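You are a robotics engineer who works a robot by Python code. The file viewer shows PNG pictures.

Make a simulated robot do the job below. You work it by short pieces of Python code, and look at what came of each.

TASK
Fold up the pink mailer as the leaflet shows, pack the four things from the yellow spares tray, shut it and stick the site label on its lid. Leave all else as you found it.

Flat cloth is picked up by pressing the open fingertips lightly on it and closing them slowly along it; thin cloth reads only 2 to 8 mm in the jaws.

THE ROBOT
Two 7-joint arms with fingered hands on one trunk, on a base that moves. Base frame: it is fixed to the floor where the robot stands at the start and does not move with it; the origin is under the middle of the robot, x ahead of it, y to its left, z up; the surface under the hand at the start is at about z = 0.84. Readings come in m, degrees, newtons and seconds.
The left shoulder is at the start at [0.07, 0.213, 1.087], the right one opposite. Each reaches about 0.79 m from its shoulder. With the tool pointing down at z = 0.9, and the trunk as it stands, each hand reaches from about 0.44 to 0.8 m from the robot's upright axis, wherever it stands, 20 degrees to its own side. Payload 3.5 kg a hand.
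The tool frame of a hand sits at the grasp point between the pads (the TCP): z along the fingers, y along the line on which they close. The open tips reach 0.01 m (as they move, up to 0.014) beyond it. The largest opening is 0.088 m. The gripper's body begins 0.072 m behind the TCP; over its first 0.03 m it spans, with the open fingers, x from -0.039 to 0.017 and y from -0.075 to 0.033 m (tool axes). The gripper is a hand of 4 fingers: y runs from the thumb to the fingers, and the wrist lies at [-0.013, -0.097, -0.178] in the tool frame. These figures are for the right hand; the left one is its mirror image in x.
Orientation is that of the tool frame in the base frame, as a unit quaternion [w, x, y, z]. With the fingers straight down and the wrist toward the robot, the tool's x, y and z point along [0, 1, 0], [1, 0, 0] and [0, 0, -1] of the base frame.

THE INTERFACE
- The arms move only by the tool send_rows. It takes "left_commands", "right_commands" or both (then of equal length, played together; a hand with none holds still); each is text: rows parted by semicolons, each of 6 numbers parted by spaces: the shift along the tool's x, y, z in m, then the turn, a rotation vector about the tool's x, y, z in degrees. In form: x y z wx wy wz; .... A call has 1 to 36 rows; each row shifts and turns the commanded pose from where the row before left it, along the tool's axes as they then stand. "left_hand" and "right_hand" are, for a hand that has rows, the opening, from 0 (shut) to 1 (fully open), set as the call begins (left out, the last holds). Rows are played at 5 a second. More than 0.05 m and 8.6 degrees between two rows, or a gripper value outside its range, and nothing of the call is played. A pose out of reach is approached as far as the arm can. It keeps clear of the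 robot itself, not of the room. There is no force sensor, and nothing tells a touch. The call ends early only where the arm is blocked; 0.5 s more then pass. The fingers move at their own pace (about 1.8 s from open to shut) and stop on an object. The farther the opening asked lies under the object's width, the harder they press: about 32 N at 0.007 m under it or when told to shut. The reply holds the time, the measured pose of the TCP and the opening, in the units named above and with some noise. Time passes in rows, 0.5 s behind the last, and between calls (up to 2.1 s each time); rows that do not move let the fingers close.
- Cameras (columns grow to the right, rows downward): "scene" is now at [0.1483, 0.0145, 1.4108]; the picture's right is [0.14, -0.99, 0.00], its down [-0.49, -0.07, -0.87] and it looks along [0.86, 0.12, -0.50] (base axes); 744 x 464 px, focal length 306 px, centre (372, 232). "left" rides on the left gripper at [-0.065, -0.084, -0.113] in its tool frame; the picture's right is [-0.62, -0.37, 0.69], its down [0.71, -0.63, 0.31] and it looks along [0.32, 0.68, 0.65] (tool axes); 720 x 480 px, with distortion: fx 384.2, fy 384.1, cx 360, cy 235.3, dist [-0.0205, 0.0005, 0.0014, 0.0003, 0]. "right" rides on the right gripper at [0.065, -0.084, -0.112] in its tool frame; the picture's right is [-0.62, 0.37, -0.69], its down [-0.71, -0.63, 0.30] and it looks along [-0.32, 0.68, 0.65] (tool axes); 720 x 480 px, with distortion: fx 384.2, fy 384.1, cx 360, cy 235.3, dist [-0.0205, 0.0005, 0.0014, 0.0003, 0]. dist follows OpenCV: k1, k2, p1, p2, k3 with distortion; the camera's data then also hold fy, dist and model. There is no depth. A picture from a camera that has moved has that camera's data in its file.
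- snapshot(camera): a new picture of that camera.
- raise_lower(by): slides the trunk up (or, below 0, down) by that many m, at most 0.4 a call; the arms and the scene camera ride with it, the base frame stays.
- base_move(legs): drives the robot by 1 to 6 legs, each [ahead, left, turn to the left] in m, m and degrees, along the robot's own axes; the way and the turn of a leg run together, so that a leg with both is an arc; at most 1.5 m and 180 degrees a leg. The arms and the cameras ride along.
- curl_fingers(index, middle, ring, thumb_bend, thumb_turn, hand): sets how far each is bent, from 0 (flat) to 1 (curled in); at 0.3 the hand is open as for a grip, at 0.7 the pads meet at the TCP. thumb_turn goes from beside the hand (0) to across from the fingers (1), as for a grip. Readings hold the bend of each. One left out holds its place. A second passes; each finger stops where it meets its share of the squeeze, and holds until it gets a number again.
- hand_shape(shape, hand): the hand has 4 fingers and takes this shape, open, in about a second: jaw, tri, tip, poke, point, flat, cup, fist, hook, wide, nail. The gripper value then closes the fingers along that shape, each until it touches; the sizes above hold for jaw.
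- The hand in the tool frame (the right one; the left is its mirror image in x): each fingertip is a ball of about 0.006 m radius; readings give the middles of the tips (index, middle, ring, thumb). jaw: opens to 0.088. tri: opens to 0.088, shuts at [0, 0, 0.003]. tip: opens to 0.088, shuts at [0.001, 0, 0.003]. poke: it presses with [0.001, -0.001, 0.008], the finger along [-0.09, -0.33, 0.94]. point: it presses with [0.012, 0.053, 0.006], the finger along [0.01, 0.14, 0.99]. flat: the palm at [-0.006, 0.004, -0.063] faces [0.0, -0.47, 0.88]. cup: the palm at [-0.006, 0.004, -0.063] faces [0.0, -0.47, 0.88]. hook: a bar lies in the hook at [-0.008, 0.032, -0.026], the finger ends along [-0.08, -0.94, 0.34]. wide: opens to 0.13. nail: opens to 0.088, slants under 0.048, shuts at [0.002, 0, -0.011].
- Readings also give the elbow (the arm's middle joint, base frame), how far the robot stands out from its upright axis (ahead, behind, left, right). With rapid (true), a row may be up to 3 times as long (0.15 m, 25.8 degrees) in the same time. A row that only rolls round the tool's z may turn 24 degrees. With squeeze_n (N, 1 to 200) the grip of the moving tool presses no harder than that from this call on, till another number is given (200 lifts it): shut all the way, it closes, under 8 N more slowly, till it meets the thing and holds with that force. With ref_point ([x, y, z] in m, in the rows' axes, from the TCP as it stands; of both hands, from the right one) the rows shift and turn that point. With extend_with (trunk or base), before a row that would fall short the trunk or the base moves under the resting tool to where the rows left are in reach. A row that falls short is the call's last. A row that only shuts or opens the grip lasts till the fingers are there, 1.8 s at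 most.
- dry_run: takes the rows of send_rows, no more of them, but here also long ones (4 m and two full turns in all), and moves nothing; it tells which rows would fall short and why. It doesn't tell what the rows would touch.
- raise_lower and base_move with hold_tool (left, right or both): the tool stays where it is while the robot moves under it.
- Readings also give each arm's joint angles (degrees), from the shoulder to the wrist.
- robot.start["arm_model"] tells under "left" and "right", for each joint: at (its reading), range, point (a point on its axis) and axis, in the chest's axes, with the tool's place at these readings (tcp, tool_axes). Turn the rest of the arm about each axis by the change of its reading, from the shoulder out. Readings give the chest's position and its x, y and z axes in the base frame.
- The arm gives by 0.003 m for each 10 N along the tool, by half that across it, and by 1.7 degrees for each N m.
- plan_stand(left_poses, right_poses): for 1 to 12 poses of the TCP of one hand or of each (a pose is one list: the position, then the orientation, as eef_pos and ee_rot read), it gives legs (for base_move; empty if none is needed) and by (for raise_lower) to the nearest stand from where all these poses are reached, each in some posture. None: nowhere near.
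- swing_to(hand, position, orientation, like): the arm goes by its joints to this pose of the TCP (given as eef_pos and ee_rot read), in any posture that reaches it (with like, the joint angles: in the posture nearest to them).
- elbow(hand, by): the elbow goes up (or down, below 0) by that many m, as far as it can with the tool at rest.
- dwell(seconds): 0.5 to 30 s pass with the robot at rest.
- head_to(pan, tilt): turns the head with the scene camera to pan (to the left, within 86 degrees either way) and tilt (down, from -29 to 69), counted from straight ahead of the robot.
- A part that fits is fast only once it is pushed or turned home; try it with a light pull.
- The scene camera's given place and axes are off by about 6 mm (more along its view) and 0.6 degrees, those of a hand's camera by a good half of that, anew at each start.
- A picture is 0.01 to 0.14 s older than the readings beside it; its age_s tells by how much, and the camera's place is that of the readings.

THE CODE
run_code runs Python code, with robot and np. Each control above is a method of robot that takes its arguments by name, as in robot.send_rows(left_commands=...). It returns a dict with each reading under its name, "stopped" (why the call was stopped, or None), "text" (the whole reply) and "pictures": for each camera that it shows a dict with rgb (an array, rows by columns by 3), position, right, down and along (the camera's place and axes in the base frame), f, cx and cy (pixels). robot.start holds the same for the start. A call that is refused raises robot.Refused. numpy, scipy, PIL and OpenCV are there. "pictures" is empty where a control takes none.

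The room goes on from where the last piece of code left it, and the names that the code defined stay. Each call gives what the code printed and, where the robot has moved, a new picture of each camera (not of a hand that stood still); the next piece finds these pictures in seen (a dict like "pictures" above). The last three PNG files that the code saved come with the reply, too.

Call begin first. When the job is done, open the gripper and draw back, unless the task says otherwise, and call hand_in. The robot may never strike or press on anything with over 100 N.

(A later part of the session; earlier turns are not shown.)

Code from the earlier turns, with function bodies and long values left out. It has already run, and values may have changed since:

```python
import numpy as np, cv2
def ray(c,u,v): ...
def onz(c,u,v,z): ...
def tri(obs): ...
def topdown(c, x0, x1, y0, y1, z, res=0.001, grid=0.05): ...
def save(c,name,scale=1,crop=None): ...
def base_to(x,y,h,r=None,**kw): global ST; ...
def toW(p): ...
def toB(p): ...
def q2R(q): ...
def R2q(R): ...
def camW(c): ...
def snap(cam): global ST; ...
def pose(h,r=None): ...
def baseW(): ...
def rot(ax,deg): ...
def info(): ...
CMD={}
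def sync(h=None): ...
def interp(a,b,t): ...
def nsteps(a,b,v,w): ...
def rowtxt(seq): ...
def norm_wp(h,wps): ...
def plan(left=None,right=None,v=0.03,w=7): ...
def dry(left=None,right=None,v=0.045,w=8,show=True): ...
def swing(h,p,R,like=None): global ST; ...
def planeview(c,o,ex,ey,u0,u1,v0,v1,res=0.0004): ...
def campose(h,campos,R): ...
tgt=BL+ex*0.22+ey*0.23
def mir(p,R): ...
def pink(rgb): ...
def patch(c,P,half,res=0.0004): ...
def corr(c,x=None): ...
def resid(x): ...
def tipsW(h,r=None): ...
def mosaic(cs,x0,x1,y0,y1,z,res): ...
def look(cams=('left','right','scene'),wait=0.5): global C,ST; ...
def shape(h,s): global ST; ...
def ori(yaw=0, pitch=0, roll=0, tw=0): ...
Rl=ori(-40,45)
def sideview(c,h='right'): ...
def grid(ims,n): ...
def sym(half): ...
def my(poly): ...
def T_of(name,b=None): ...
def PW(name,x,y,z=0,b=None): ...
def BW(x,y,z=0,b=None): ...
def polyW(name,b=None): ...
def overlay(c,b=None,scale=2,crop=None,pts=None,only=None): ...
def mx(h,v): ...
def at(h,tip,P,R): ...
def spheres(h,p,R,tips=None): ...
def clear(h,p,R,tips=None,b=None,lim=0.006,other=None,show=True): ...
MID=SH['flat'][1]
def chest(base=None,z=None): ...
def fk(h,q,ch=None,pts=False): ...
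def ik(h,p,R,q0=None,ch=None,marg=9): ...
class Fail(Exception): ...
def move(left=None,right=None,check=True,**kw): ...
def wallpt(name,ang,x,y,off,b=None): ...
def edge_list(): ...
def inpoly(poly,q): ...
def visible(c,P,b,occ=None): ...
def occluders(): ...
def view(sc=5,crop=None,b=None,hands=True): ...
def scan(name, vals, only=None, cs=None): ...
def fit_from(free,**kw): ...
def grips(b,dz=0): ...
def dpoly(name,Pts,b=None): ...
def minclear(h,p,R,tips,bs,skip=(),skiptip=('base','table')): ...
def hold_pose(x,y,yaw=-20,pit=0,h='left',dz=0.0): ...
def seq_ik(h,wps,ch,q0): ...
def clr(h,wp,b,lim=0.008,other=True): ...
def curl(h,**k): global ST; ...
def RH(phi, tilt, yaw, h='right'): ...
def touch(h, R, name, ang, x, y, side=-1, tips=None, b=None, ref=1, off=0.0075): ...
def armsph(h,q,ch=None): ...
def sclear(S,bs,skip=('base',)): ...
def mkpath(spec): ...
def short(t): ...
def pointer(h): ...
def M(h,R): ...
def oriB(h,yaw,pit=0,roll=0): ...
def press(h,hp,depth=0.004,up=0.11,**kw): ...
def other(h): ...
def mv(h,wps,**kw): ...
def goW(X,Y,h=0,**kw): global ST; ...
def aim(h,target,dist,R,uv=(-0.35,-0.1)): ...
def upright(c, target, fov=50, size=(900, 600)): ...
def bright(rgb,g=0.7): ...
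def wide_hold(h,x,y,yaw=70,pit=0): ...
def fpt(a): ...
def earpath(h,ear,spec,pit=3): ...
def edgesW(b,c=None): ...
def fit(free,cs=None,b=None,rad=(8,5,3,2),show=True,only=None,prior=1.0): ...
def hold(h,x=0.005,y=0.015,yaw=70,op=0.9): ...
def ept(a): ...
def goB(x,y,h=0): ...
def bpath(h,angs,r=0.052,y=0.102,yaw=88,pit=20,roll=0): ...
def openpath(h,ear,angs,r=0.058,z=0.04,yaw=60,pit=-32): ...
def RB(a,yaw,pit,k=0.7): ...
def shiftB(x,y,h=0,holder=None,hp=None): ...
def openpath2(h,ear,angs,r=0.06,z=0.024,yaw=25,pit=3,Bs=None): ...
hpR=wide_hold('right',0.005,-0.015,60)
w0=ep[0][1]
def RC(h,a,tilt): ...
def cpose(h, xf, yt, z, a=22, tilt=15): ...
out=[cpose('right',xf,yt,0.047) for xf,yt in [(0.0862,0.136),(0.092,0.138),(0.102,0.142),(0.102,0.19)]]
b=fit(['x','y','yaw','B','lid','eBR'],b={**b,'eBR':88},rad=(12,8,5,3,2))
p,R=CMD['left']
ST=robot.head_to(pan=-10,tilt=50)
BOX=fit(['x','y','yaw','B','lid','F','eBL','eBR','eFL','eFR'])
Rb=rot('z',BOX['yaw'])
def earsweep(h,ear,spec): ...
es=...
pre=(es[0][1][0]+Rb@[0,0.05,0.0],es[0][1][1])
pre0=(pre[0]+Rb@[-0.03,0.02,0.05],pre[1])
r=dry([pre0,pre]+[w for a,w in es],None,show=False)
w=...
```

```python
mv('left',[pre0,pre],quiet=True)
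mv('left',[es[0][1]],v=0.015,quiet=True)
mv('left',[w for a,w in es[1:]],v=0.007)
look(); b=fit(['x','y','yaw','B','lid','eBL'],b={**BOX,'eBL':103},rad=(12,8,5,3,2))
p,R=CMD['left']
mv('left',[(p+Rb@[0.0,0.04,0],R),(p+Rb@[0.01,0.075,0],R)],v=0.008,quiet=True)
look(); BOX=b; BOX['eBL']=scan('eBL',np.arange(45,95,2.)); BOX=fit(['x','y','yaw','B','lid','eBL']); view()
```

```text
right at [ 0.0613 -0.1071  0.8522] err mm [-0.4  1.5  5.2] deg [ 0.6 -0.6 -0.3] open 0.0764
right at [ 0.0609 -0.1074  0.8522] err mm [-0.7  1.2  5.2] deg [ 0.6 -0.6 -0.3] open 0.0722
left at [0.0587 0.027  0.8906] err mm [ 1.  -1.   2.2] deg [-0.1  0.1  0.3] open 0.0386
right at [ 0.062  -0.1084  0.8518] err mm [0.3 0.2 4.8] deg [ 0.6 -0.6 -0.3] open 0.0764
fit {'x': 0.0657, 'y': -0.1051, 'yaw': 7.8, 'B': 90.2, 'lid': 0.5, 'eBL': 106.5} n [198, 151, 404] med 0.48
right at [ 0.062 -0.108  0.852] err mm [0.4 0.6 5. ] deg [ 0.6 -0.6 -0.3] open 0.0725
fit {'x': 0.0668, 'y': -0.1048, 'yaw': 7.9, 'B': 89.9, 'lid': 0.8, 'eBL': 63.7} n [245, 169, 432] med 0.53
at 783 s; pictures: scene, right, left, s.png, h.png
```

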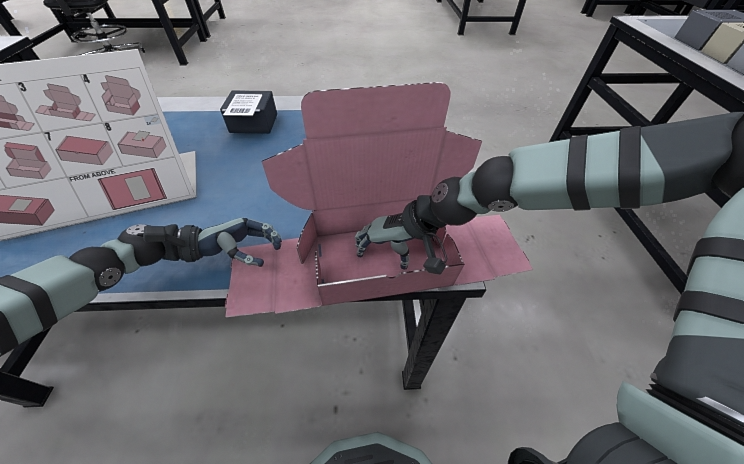

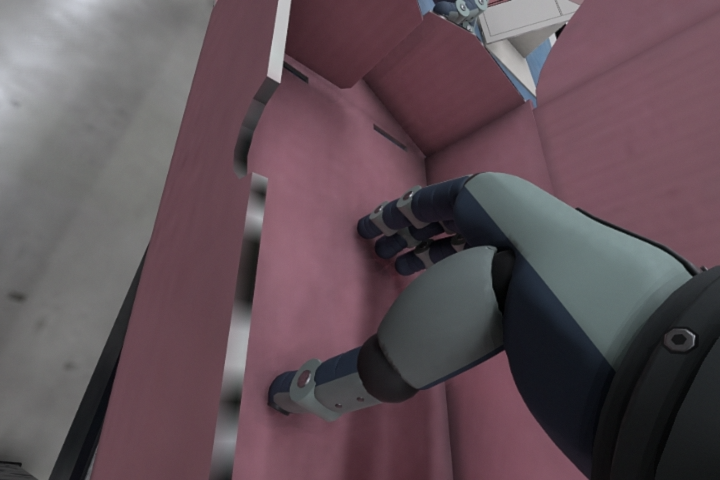

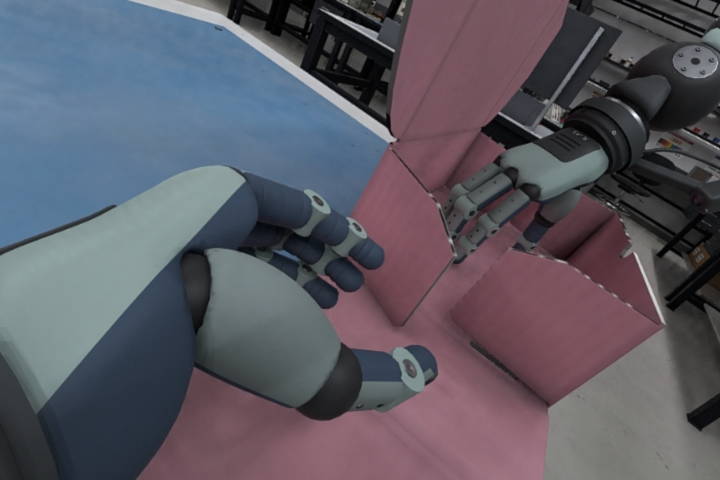

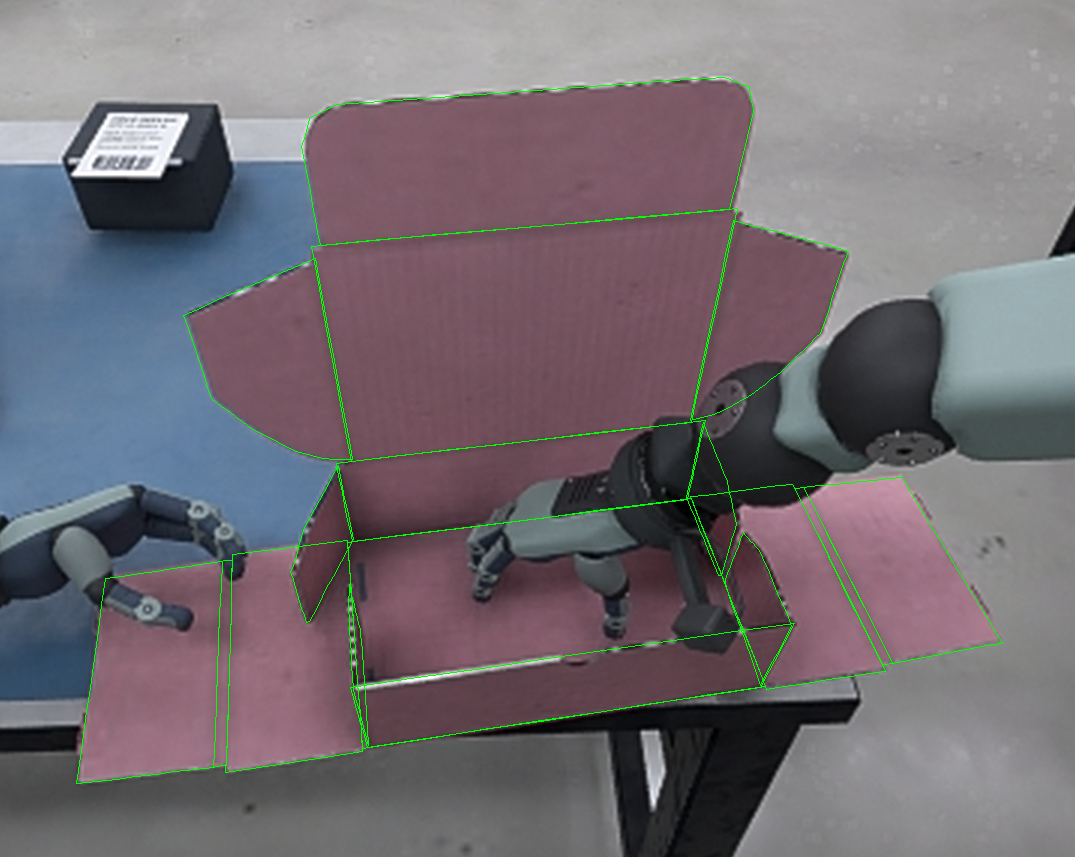

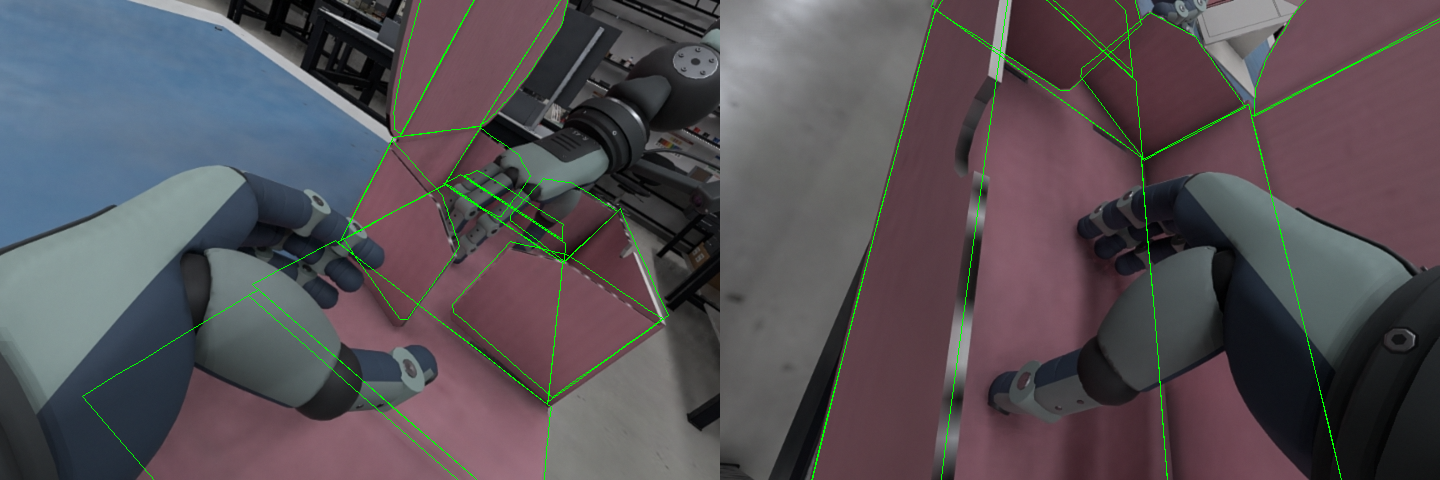

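```python
BOX['x']=0.0663; BOX['y']=-0.105
ws=[cpose('left',xf,yt,0.047) for xf,yt in [(0.095,0.19),(0.095,0.165),(0.094,0.142),(0.088,0.125),(0.0865,0.110),(0.0865,0.099)]]
print([clr('left',w,{**BOX,'eBL':e}) for w,e in zip(ws,[64,64,70,92,115,128])])
mv('left',ws[:2],v=0.02,quiet=True)
mv('left',ws[2:5],v=0.006,quiet=True)
mv('left',ws[5:],v=0.004)
look(); b=fit(['x','y','yaw','B','lid','eBL'],b={**BOX,'eBL':127},rad=(12,8,5,3,2))
out=[cpose('left',xf,yt,0.047) for xf,yt in [(0.0865,0.136),(0.092,0.138),(0.100,0.142),(0.100,0.19)]]
mv('left',out[:1],v=0.005,quiet=True); mv('left',out[1:3],v=0.003,quiet=True); mv('left',out[3:],v=0.012,quiet=True)
look(); BOX=fit(['x','y','yaw','B','lid','eBL','eFL','F'],b={**b,'eBL':88},rad=(12,8,5,3,2)); view()
```

```text
[{}, {}, {'thumb/eBL': 3}, {'f0/B': 2, 'f1/B': 3, 'f2/B': 7, 'thumb/eBL': -1}, {'f0/B': 1, 'f1/B': 1, 'f2/B': 5, 'thumb/eBL': 0}, {'f0/B': 1, 'f1/B': 1, 'f2/B': 5, 'thumb/eBL': 0}]
right at [ 0.0619 -0.1081  0.8521] err mm [0.3 0.5 5.1] deg [ 0.6 -0.6 -0.3] open 0.0742
right at [ 0.0622 -0.108   0.8521] err mm [0.6 0.6 5.1] deg [ 0.6 -0.6 -0.3] open 0.0739
left at [ 0.1191 -0.0051  0.8946] err mm [1.2 0.5 2.5] deg [-0.2  0.  -0.2] open 0.0368
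right at [ 0.0616 -0.1079  0.8525] err mm [-0.1  0.7  5.5] deg [ 0.4 -0.5 -0.1] open 0.0732
fit {'x': 0.0672, 'y': -0.1056, 'yaw': 8.2, 'B': 88.8, 'lid': -1.2, 'eBL': 128.3} n [156, 190, 409] med 0.49
right at [ 0.0617 -0.108   0.8526] err mm [0.1 0.6 5.6] deg [ 0.7 -0.6 -0.1] open 0.0739
right at [ 0.0617 -0.108   0.8527] err mm [0.1 0.6 5.7] deg [ 0.7 -0.6 -0.1] open 0.0739
right at [ 0.0616 -0.1079  0.8525] err mm [-0.1  0.7  5.5] deg [ 0.7 -0.6 -0.1] open 0.0721
fit {'x': 0.0675, 'y': -0.1045, 'yaw': 7.9, 'B': 88.1, 'lid': 1.0, 'eBL': 87.3, 'eFL': 87.9, 'F': 85.6} n [212, 187, 419] med 0.49
at 796 s; pictures: scene, left, s.png, h.png
```

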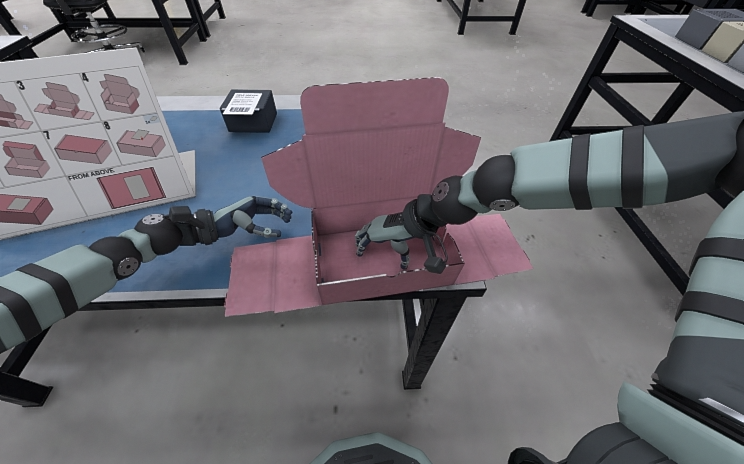

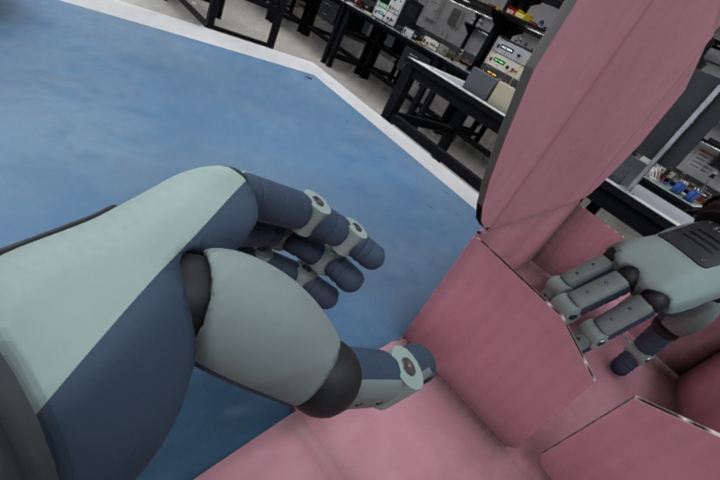

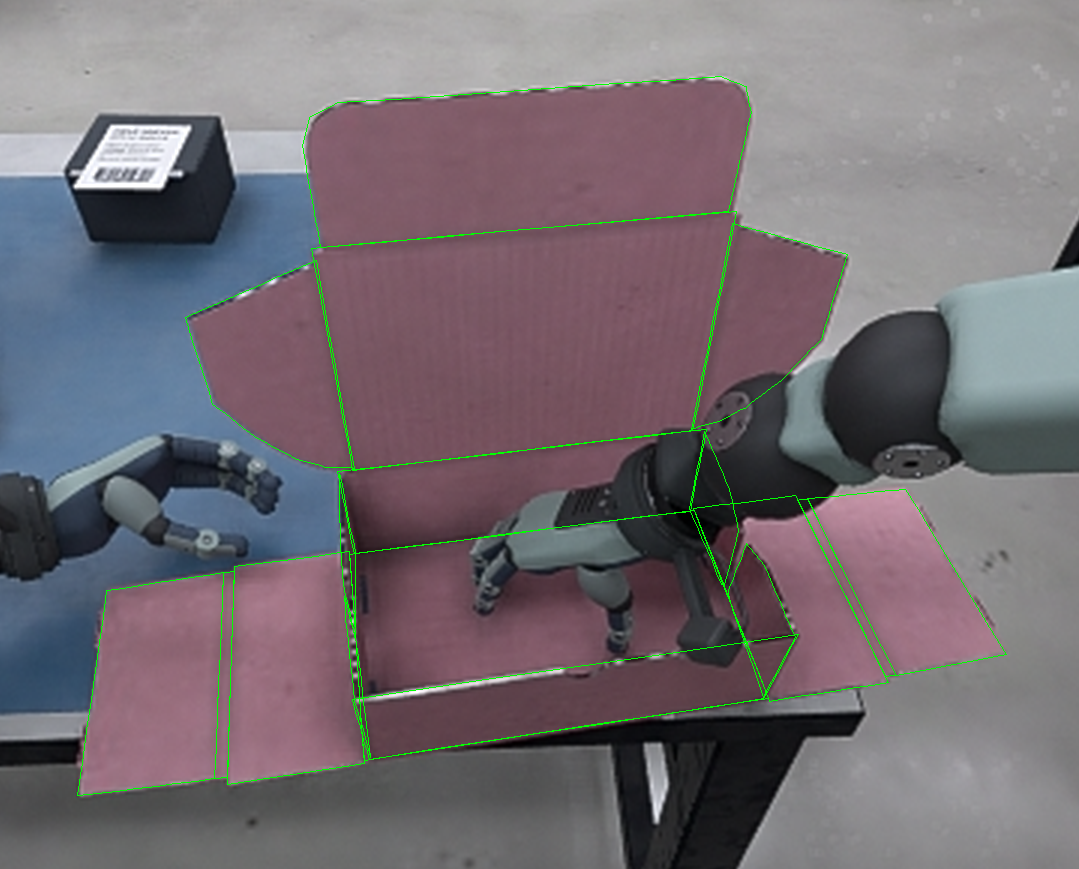

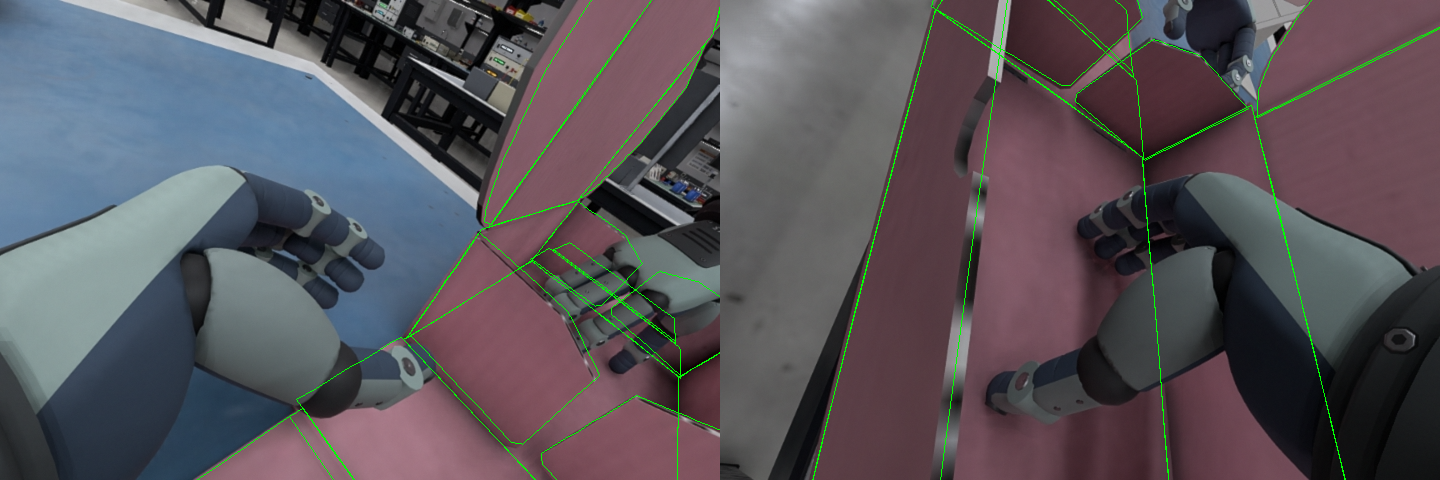

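```python
p,R=CMD['left']
mv('left',[(p+Rb@[-0.05,0.04,0.04],R),(BW(-0.08,0.20,0.13),oriB('left',25,37))],quiet=True)
shape('left','flat')
p,R=CMD['right']; move(right=(p+[0,0,0.02],R),v=0.01,quiet=True)
hpR=wide_hold('right',0.0,-0.032,60); print(clr('right',hpR,BOX))
move(right=(hpR[0]+[0,0,0.012],hpR[1]),v=0.015,quiet=True); move(right=(hpR[0]+[0,0,-0.006],hpR[1]),v=0.005)
Rl=oriB('left',15,37); tl=np.array(ST['left_fingertips']); print(tl)
tgt=wallpt('lid',0,0.1565+0.11,0.085,0.0075,b={**BOX,'B':86})
w=(tgt-Rl@tl[1],Rl); w0=(w[0]+Rb@[-0.03,0,0],Rl)
print(clr('left',w0,BOX))
mv('left',[w0],quiet=True); mv('left',[w],v=0.003,quiet=True); mv('left',[w0],v=0.01,quiet=True)
look(); BOX=fit(['x','y','yaw','B','lid','lL','lR','F','eBL','eFL'],b={**BOX,'B':86}); view()
```

```text
Traceback (most recent call last):
  File "code119", line 2, in <module>
    mv('left',[(p+Rb@[-0.05,0.04,0.04],R),(BW(-0.08,0.20,0.13),oriB('left',25,37))],quiet=True)
    ~~^^^^^^^^^^^^^^^^^^^^^^^^^^^^^^^^^^^^^^^^^^^^^^^^^^^^^^^^^^^^^^^^^^^^^^^^^^^^^^^^^^^^^^^^^
  File "code65", line 7, in mv
    def mv(h,wps,**kw): move(**{h:wps,other(h):(None,None)},**kw)
                        ~~~~^^^^^^^^^^^^^^^^^^^^^^^^^^^^^^^^^^^^^
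  File "code23", line 27, in move
    if 'every row is in reach' not in r['text']: raise Fail(r['text'][:500])
                                                 ^^^^^^^^^^^^^^^^^^^^^^^^^^^
Fail: left hand would fall short: row 10, 11, 12, 13 (row 10: joint 4 at its end (1 is at the shoulder); short by 0.007 m and 4.0 degrees; the last pose is in reach with the trunk moved by -0.2 m; with extend_with the robot looks for a place from which the rows are in reach)
left fingertips at the last pose, as now bent (base frame): [[0.793, 0.559, 0.987], [0.807, 0.554, 0.987], [0.819, 0.548, 0.99], [0.815, 0.594, 0.958]]
right fingertips at the last pose, as now bent (base frame): [[0.646, 0.487, 0
at 798 s; pictures: scene
```

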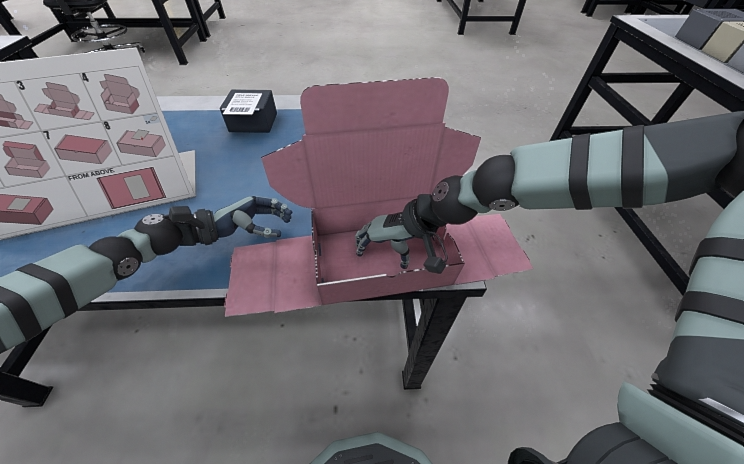

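```python
def jawtips(h,s):
    # tip centres for centre separation s
    z=np.interp(s,[0.013,0.05,0.1],[0.003,0.0028,0.0025]); zt=np.interp(s,[0.013,0.05,0.1],[0.003,0.0017,0.001])
    return mx(h,np.array([[0.005,s/2,z],[-0.009,s/2,z],[-0.023,s/2,z-0.003],[0,-s/2,zt]]))
def op_of(s): return float(np.clip((s-0.012)/0.088,0,1))
def wallstate(h,o,phi):
    k='L' if h=='left' else 'R'; return {**BOX,'o'+k:o,'s'+k:phi/2,'i'+k:phi/2}
def rollpose(h,o,phi,d,pit,s,x=0.0,yaw=90,off=0.0075):
    k='L' if h=='left' else 'R'; sg=1 if h=='left' else -1; b=wallstate(h,o,phi)
    R=oriB(h,yaw,pit); t=jawtips(h,s)
    P=PW('i'+k,x,sg*(0.2085+d),-off,b); return (P-R@t[1],R),t,b
def rollpinch(h,phi,d,zt,x=0.0,o=90,yaw=90,gap=0.0):
    # thumb on the outer wall at height zt, middle finger on the inner panel at d
    k='L' if h=='left' else 'R'; sg=1 if h=='left' else -1; b=wallstate(h,o,phi)
    P=PW('i'+k,x,sg*(0.2085+d),-0.0075,b); T=PW('o'+k,x,sg*(0.1235+zt),-0.0075-gap,b)
    v=P-T; s=np.linalg.norm(v); pit=np.degrees(np.arcsin(v[2]/s))
    w,t,b=rollpose(h,o,phi,d,pit,s,x,yaw); return w,t,b,s,pit
def clr2(h,w,t,b,lim=0.006,oth=None):
    o=clear(h,*w,tips=t,b=b,lim=lim,show=False,other=oth); return {'%s/%s'%k:round(float(v)*1000) for k,v in o.items()}
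hpR=wide_hold('right',0.0,-0.032,60); oth=spheres('right',*hpR)
W1=[]
for o,phi,d,pit,s in [(45,0,.055,55,.075),(65,10,.052,55,.075),(90,25,.05,52,.075),(90,55,.048,46,.075)]:
    w,t,b=rollpose('left',o,phi,d,pit,s); W1.append(w); print(o,phi,((w[0]+t@w[1].T-BW(0,0))@Rb)[[1,3]].round(3).tolist(),clr2('left',w,t,b,oth=oth),{k:v for k,v in clr('right',hpR,b,other=False).items() if 'L' in k})
for phi,d,zt in [(80,.046,.05),(100,.045,.048),(120,.045,.046),(140,.045,.044),(160,.045,.042),(180,.045,.040)]:
    w,t,b,s,pit=rollpinch('left',phi,d,zt); W1.append(w); print(phi,'s %.3f pit %.0f'%(s,pit),((w[0]+t@w[1].T-BW(0,0))@Rb)[[1,3]].round(3).tolist(),clr2('left',w,t,b,oth=oth),{k:v for k,v in clr('right',hpR,b,other=False).items() if 'L' in k})
def liftpose(h,a,r=0.135,x=-0.062,yaw=55,pit=42):
    k='L' if h=='left' else 'R'; sg=1 if h=='left' else -1
    return at(h,MID,wallpt('o'+k,a,x,sg*(0.1235+r),-0.0075),oriB(h,yaw,pit))
W0=[liftpose('left',a) for a in (-6,30,60,88)]
for bx,by in [(-0.47,0.10),(-0.50,0.10),(-0.53,0.10),(-0.50,0.16),(-0.53,0.16),(-0.50,0.05)]:
    p=BW(bx,by); ch=chest((p[0],p[1],BOX['yaw']))
    o0=seq_ik('left',W0,ch,ST['left_joint angles']); o=seq_ik('left',W1,ch,ST['left_joint angles']); oR=seq_ik('right',[hpR],ch,ST['right_joint angles'])
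    print(bx,by,[float(e) for q,e in o0+o+oR]); print('   ',o0[0][0],o0[-1][0],o[0][0],o[-1][0],oR[0][0])
```

```text
45 0 [[-0.0, 0.228, 0.094], [-0.009, 0.272, 0.033]] {'f0/iL': 1, 'f1/iL': -2, 'f2/iL': 1} {}
65 10 [[-0.0, 0.18, 0.126], [-0.009, 0.224, 0.065]] {'f0/iL': 1, 'f1/iL': 1, 'f2/iL': 2} {}
90 25 [[-0.0, 0.108, 0.133], [-0.009, 0.155, 0.075]] {'f0/iL': 1, 'f1/iL': 1, 'f2/iL': 3} {}
90 55 [[-0.0, 0.085, 0.118], [-0.009, 0.138, 0.065]] {'f0/iL': 0, 'f1/iL': 0, 'f2/iL': 3} {}
80 s 0.074 pit 41 [[-0.0, 0.075, 0.099], [-0.009, 0.132, 0.051]] {'thumb/eFL': 2, 'thumb/oL': 1, 'f0/iL': 0, 'f1/iL': 0, 'f2/iL': 3} {}
100 s 0.068 pit 30 [[-0.0, 0.073, 0.082], [-0.009, 0.132, 0.049]] {'thumb/eFL': 2, 'thumb/oL': 1, 'f0/iL': 0, 'f1/iL': 0, 'f2/iL': 3} {}
120 s 0.060 pit 19 [[-0.0, 0.075, 0.066], [-0.009, 0.131, 0.047]] {'thumb/eFL': 2, 'thumb/oL': 0, 'f0/iL': 1, 'f1/iL': 1, 'f2/iL': 2} {}
140 s 0.049 pit 8 [[-0.0, 0.082, 0.051], [-0.009, 0.131, 0.045]] {'thumb/eFL': 1, 'thumb/oL': 0, 'f0/iL': 0, 'f1/iL': 0, 'f2/iL': 2} {}
160 s 0.037 pit -4 [[-0.0, 0.094, 0.04], [-0.009, 0.131, 0.043]] {'thumb/eFL': 1, 'thumb/oL': 0, 'f0/iL': 1, 'f1/iL': 0, 'f2/iL': 2} {}
180 s 0.023 pit -18 [[-0.0, 0.109, 0.033], [-0.009, 0.131, 0.04]] {'f1/eFL': 6, 'thumb/eFL': 1, 'thumb/oL': -1, 'thumb/sL': -1, 'f0/iL': 1, 'f1/iL': 1, 'f2/iL': 1, 'thumb/iL': 6} {}
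-0.47 0.1 [0.0, 0.0, 31.3, 44.4, 0.0, 0.0, 0.0, 0.0, 0.0, 0.0, 0.0, 0.0, 0.0, 0.0, 0.0]
    [  90.   83.   30.  122.  -30.  -21. -125.] [128.  22. -16. 135. -80.   1. -97.] [ 94.  62.  55.  93. -35. -59. -86.] [134.   8.  43.  97.  22. -37. -79.] [135.  40.  34. 117.  18. -11. -73.]
-0.5 0.1 [0.0, 0.0, 8.1, 24.2, 0.0, 0.0, 0.0, 0.0, 0.0, 0.0, 0.0, 0.0, 0.0, 0.0, 0.0]
    [  95.   75.   25.  117.  -37.  -20. -118.] [130.  19. -15. 135. -80.   7. -95.] [ 90.  56.  59.  84. -42. -61. -79.] [133.   4.  37.  89.  15. -42. -78.] [132.  37.  35. 110.  16. -15. -74.]
-0.53 0.1 [0.0, 0.0, 0.0, 3.2, 0.0, 0.0, 0.0, 0.0, 0.0, 0.0, 0.0, 0.0, 0.0, 0.0, 0.0]
    [  92.   71.   29.  112.  -38.  -19. -113.] [131.  17. -14. 135. -80.  13. -93.] [ 85.  51.  65.  73. -45. -65. -73.] [130.   0.  32.  80.   9. -47. -76.] [128.  34.  36. 102.  15. -19. -74.]
-0.5 0.16 [0.1, 0.0, 18.7, 25.1, 0.0, 0.0, 0.0, 0.0, 0.0, 0.0, 0.0, 0.0, 0.0, 0.0, 0.0]
    [  88.   66.   29.  122.  -41.   -8. -121.] [127.   9.  -5. 135. -80.  21. -93.] [ 92.  52.  58.  89. -36. -52. -85.] [129.  -3.  42.  82.  17. -44. -74.] [135.  45.  29. 108.  17. -21. -82.]
-0.53 0.16 [0.0, 0.0, 0.1, 2.8, 0.0, 0.0, 0.0, 0.0, 0.0, 0.0, 0.0, 0.0, 0.0, 0.0, 0.0]
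    [  84.   65.   38.  117.  -37.   -9. -117.] [129.   7.  -5. 135. -80.  26. -91.] [ 89.  46.  61.  79. -41. -55. -79.] [127.  -7.  36.  72.  11. -49. -72.] [131.  41.  31. 101.  15. -25. -82.]
-0.5 0.05 [0.1, 0.0, 0.0, 15.8, 0.0, 0.0, 0.0, 0.0, 0.0, 0.0, 0.0, 0.0, 0.0, 0.0, 0.0]
    [ 100.   82.   24.  111.  -32.  -30. -116.] [133.  26. -24. 135. -80.  -2. -96.] [ 84.  59.  65.  76. -48. -70. -72.] [136.   9.  32.  94.  13. -42. -82.] [129.  30.  40. 109.  16. -11. -68.]
at 798 s; pictures: none, as the robot has not moved
```

```python
p,R=CMD['left']
mv('left',[(p+Rb@[-0.04,0.04,0.04],R)],quiet=True)
shiftB(-0.53,0.10,holder='right',hp=hpR)
mv('left',[(BW(-0.05,0.19,0.13),oriB('left',40,20))],quiet=True)
shape('left','flat')
look(); BOX=fit(['x','y','yaw','B','lid']); Rb=rot('z',BOX['yaw'])
Rl=oriB('left',30,30); tl=np.array(ST['left_fingertips']); print(tl)
w=touch('left',Rl,'lid',0,0.1565+0.10,0.085,side=1,b={**BOX,'B':86}); w0=(w[0]+Rb@[-0.03,0,0],Rl)
print(clr('left',w0,BOX))
mv('left',[w0],quiet=True); mv('left',[w],v=0.003,quiet=True); mv('left',[w0],v=0.01,quiet=True)
look(); BOX=fit(['x','y','yaw','B','lid','lL','lR','F','eBL','eFL'],b={**BOX,'B':86}); view()
```

```text
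right at [ 0.0619 -0.1082  0.8527] err mm [0.2 0.4 5.7] deg [ 0.7 -0.6 -0.1] open 0.0792
base None [0.7038, 1.025, -89.5]
baseW [-0.4684 -0.0797  8.2   ]
right at [ 0.0672 -0.1336  0.8536] err mm [-0.1  0.8  6.6] deg [ 0.4 -0.4 -0.1] open 0.0781
right at [ 0.0675 -0.1335  0.8541] err mm [0.2 0.9 7.1] deg [ 0.7 -0.5 -0.2] open 0.078
fit {'x': 0.0654, 'y': -0.1036, 'yaw': 8.1, 'B': 87.7, 'lid': 1.4} n [322, 162, 389] med 0.50
[[-0.0103  0.0804 -0.0197]
 [ 0.0082  0.089  -0.0161]
 [ 0.0275  0.0817 -0.0203]
 [-0.0341  0.0482 -0.0403]]
{}
right at [ 0.0675 -0.1335  0.8539] err mm [0.2 0.9 6.9] deg [ 0.7 -0.5 -0.1] open 0.0791
right at [ 0.0676 -0.1336  0.8537] err mm [0.3 0.7 6.7] deg [ 0.7 -0.5 -0.1] open 0.0719
right at [ 0.0675 -0.1333  0.8539] err mm [0.1 1.1 6.9] deg [ 0.8 -0.4 -0.1] open 0.0716
fit {'x': 0.0656, 'y': -0.1041, 'yaw': 8.1, 'B': 85.8, 'lid': 1.2, 'lL': 0.3, 'lR': 3.9, 'F': 84.5, 'eBL': 88.0, 'eFL': 92.2} n [166, 174, 319] med 0.49
at 816 s; pictures: scene, right, left, s.png, h.png
```

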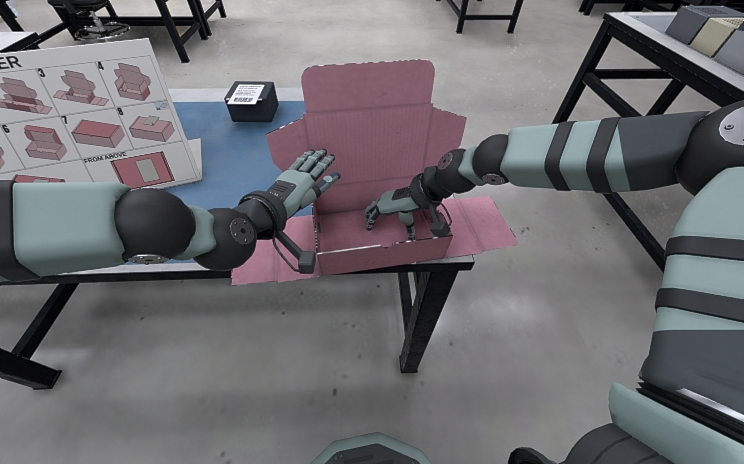

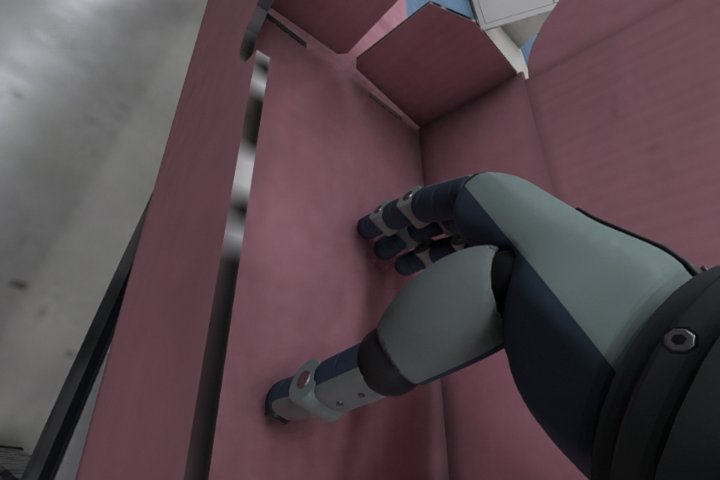

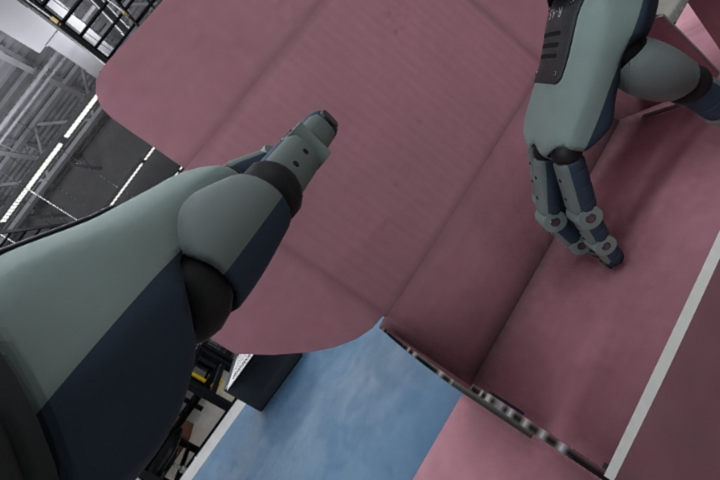

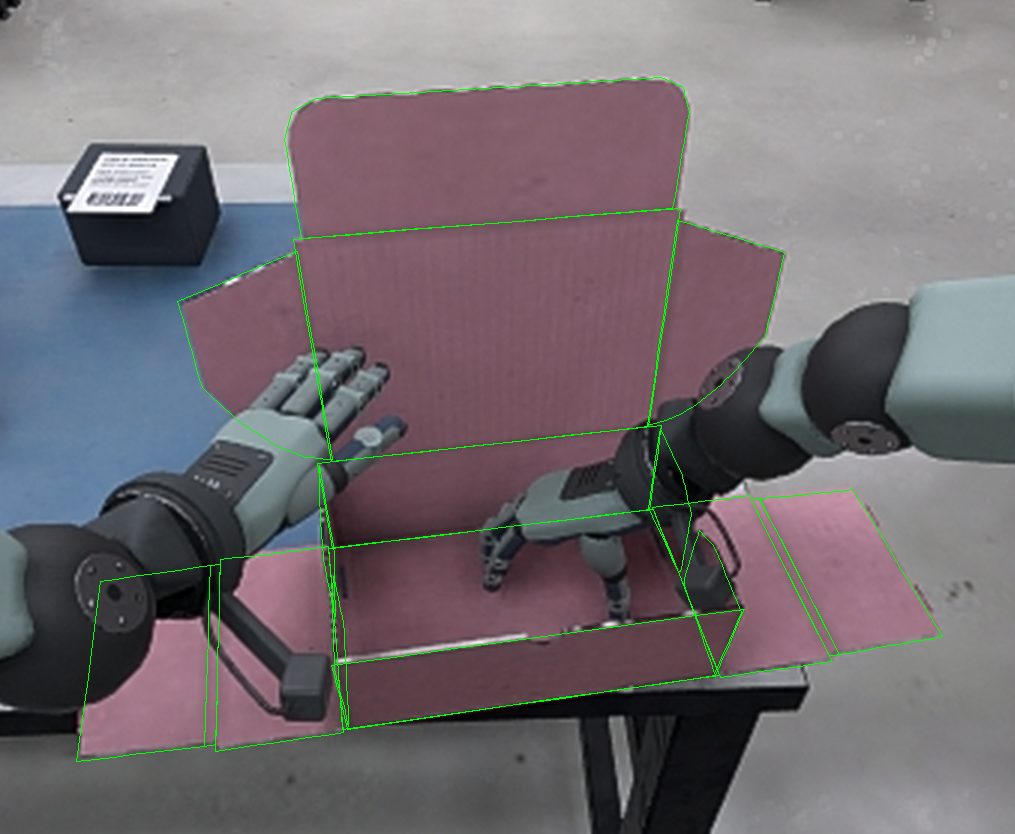

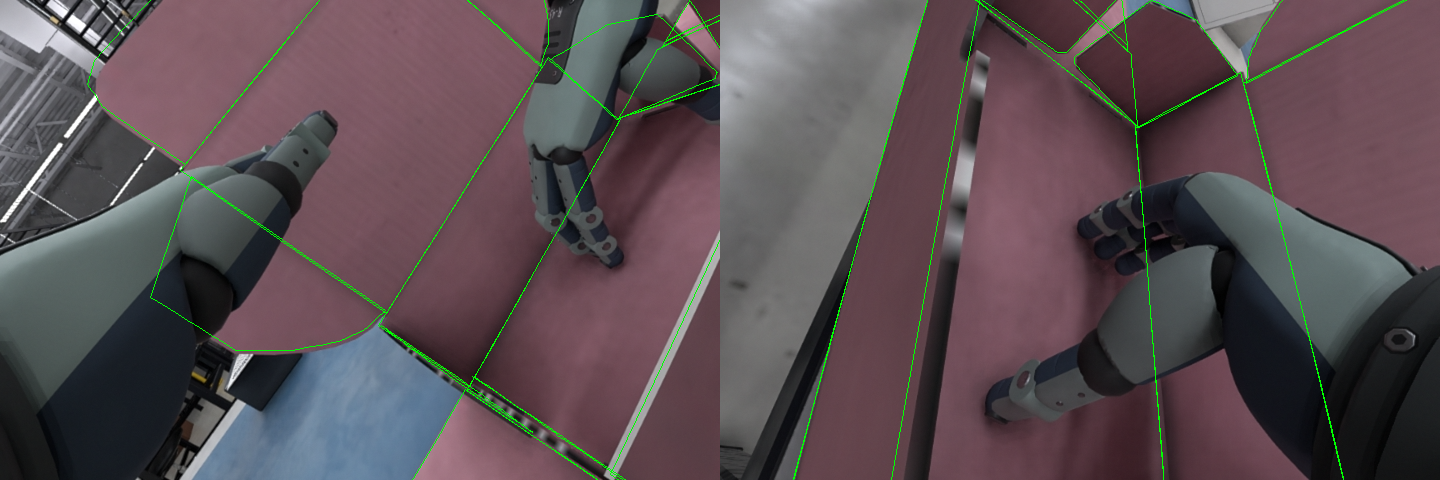

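```python
BOX['eFL']=90; BOX['F']=85.3
def liftpose(h,a,r=0.135,x=-0.062,yaw=55,pit=42):
    k='L' if h=='left' else 'R'; sg=1 if h=='left' else -1
    return touch(h,oriB(h,yaw,pit),'o'+k,a,x,sg*(0.1235+r))
LP=[(a,liftpose('left',a,r,x,yw,pt)) for a,r,x,yw,pt in [(-5,.135,-.063,45,42),(8,.135,-.062,45,42),(25,.135,-.055,55,40),(50,.135,-.045,68,35),(75,.135,-.04,75,30),(89,.135,-.04,78,28)]]
for a,w in LP: print(a,w[0],clr('left',w,{**BOX,'oL':max(a,0)},lim=0.012))
w0=LP[0][1]; pre=(w0[0]+Rb@[-0.04,0.01,0],w0[1]); pre0=(pre[0]+[0,0,0.06],pre[1])
print(clr('left',pre,BOX,lim=0.02))
r=dry([pre0,pre]+[w for a,w in LP],None,show=False); print(short(r['text']))
print([(q,float(e)) for q,e in seq_ik('left',[pre0,pre]+[w for a,w in LP],chest(),ST['left_joint angles'])])
```

```text
-5 [-0.0823  0.1685  0.7538] {'f1/iL': 11, 'f2/iL': 10}
8 [-0.0815  0.1695  0.7844] {'f0/iL': 5, 'f1/iL': 0, 'f2/iL': 4}
25 [-0.0696  0.1713  0.8253] {'f0/iL': 2, 'f1/iL': 0, 'f2/iL': 9}
50 [-0.0485  0.1544  0.8789] {'f0/iL': 3, 'f1/iL': 0}
75 [-0.0321  0.1146  0.9145] {'f0/iL': 5, 'f1/iL': 0}
89 [-0.025   0.0861  0.9234] {'f0/iL': 6, 'f1/iL': 0}
{}
every row is in reach
[(array([ 105.,   98.,   31.,  134.,  -15.,   -8., -124.]), 0.0), (array([  86.,   81.,   29.,  125.,  -40.,  -10., -125.]), 0.0), (array([  86.,   74.,   33.,  120.,  -41.,   -6., -119.]), 0.0), (array([  93.,   80.,   34.,  125.,  -32.,   -6., -118.]), 0.0), (array([ 105.,   84.,   40.,  122.,  -12.,  -16., -112.]), 0.0), (array([ 116.,   76.,   46.,  117.,    2.,  -28., -103.]), 0.0), (array([120.,  65.,  50., 114.,   7., -30., -96.]), 0.0), (array([120.,  59.,  52., 112.,   7., -29., -93.]), 0.0)]
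at 816 s; pictures: scene
```

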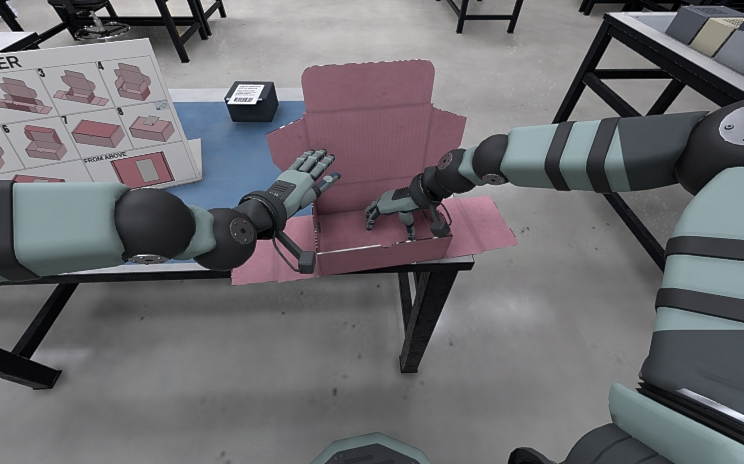

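```python
mid=(pre0[0]+Rb@[0.05,0.0,0.06],oriB('left',52,35))
print(clr('left',mid,BOX,lim=0.02))
mv('left',[mid,pre0],quiet=True); mv('left',[pre],v=0.02,quiet=True)
mv('left',[w0],v=0.012,quiet=True)
mv('left',[w for a,w in LP[1:4]],v=0.011,w=4,quiet=True)
look(); b=fit(['x','y','yaw','oL','sL'],b={**BOX,'oL':46,'sL':5},rad=(12,8,5,3,2)); view(b=b)
```

```text
{}
right at [ 0.0675 -0.1331  0.8538] err mm [0.2 1.3 6.8] deg [ 0.6 -0.6 -0.1] open 0.0772
right at [ 0.0672 -0.1324  0.8526] err mm [-0.1  2.   5.6] deg [ 0.6 -0.6 -0.1] open 0.0773
right at [ 0.067  -0.1325  0.8525] err mm [-0.4  1.8  5.5] deg [ 0.7 -0.5 -0.1] open 0.0772
right at [ 0.0676 -0.1327  0.8527] err mm [0.3 1.6 5.7] deg [ 0.6 -0.6 -0.2] open 0.0785
fit {'x': 0.0653, 'y': -0.1043, 'yaw': 7.8, 'oL': 44.1, 'sL': 16.5} n [323, 176, 410] med 0.61
at 826 s; pictures: scene, left, s.png, h.png
```

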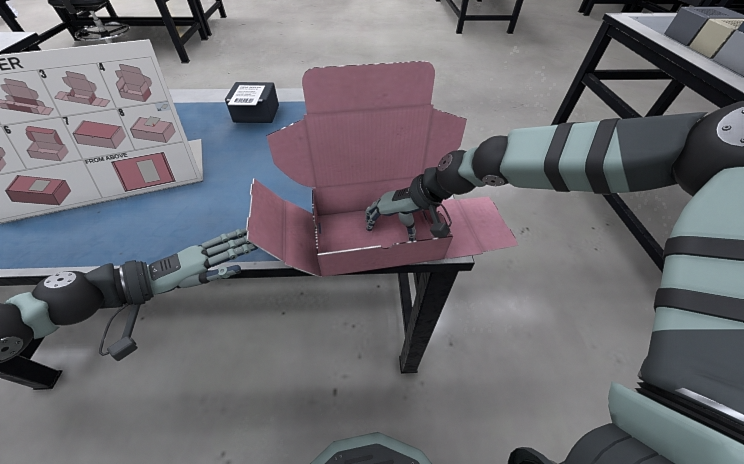

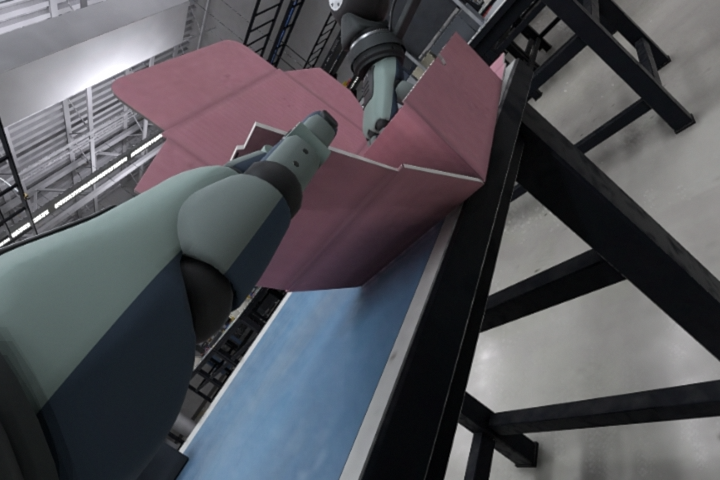

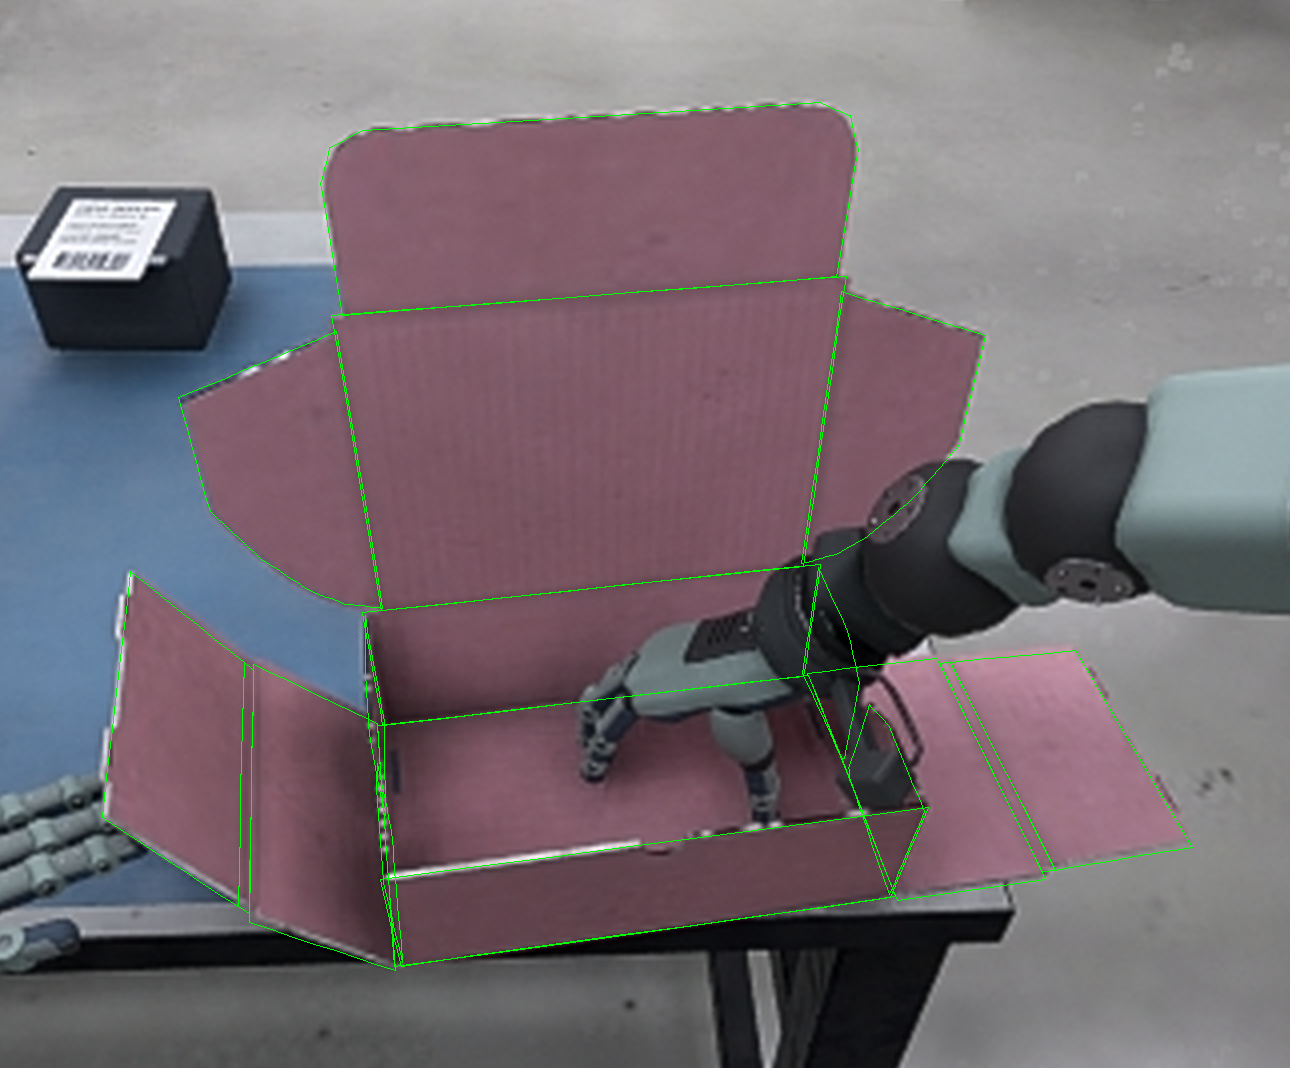

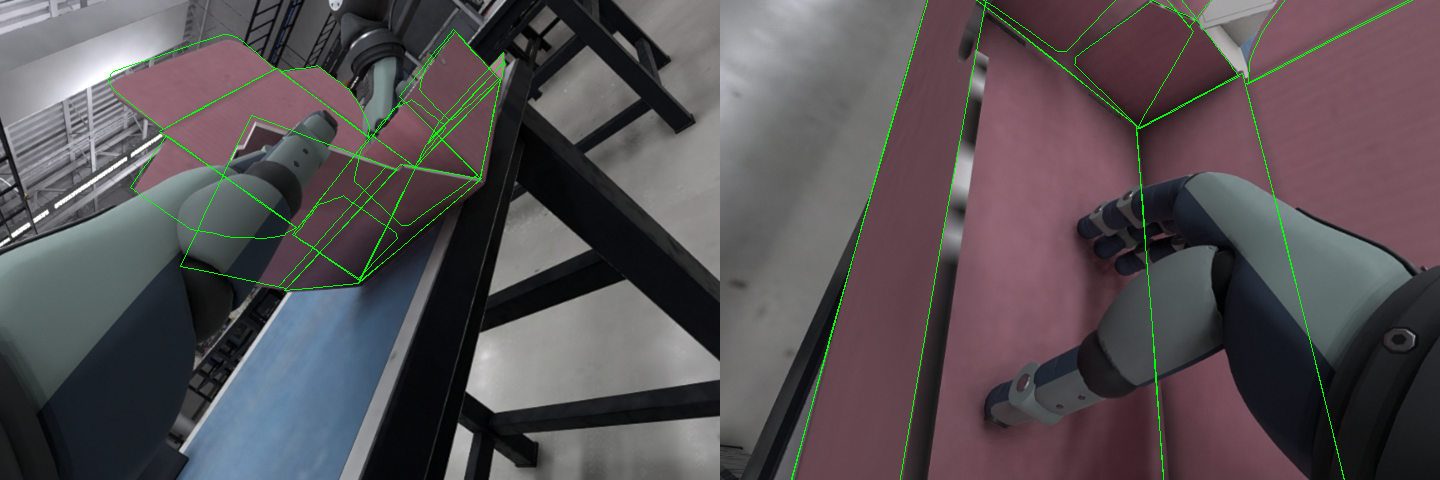

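```python
LP2=[liftpose('left',a,r,x,yw,pt) for a,r,x,yw,pt in [(65,.134,-.043,72,32),(80,.133,-.04,75,30),(97,.132,-.04,78,28)]]
mv('left',LP2,v=0.009,w=4,quiet=True)
look(); b=fit(['x','y','yaw','oL','sL','B','F'],b={**b,'oL':88,'sL':22},rad=(12,8,5,3,2)); view(b=b); print(ST['left_fingertips'])
```

```text
right at [ 0.0672 -0.1327  0.8523] err mm [-0.1  1.7  5.3] deg [ 0.7 -0.5 -0.1] open 0.0768
fit {'x': 0.0651, 'y': -0.1028, 'yaw': 7.7, 'oL': 91.5, 'sL': 14.8, 'B': 85.4, 'F': 86.9} n [324, 200, 377] med 0.85
[[-0.0103, 0.0804, -0.0197], [0.0092, 0.0885, -0.0147], [0.0275, 0.0817, -0.0203], [-0.0341, 0.0482, -0.0403]]
at 829 s; pictures: scene, left, s.png, h.png
```

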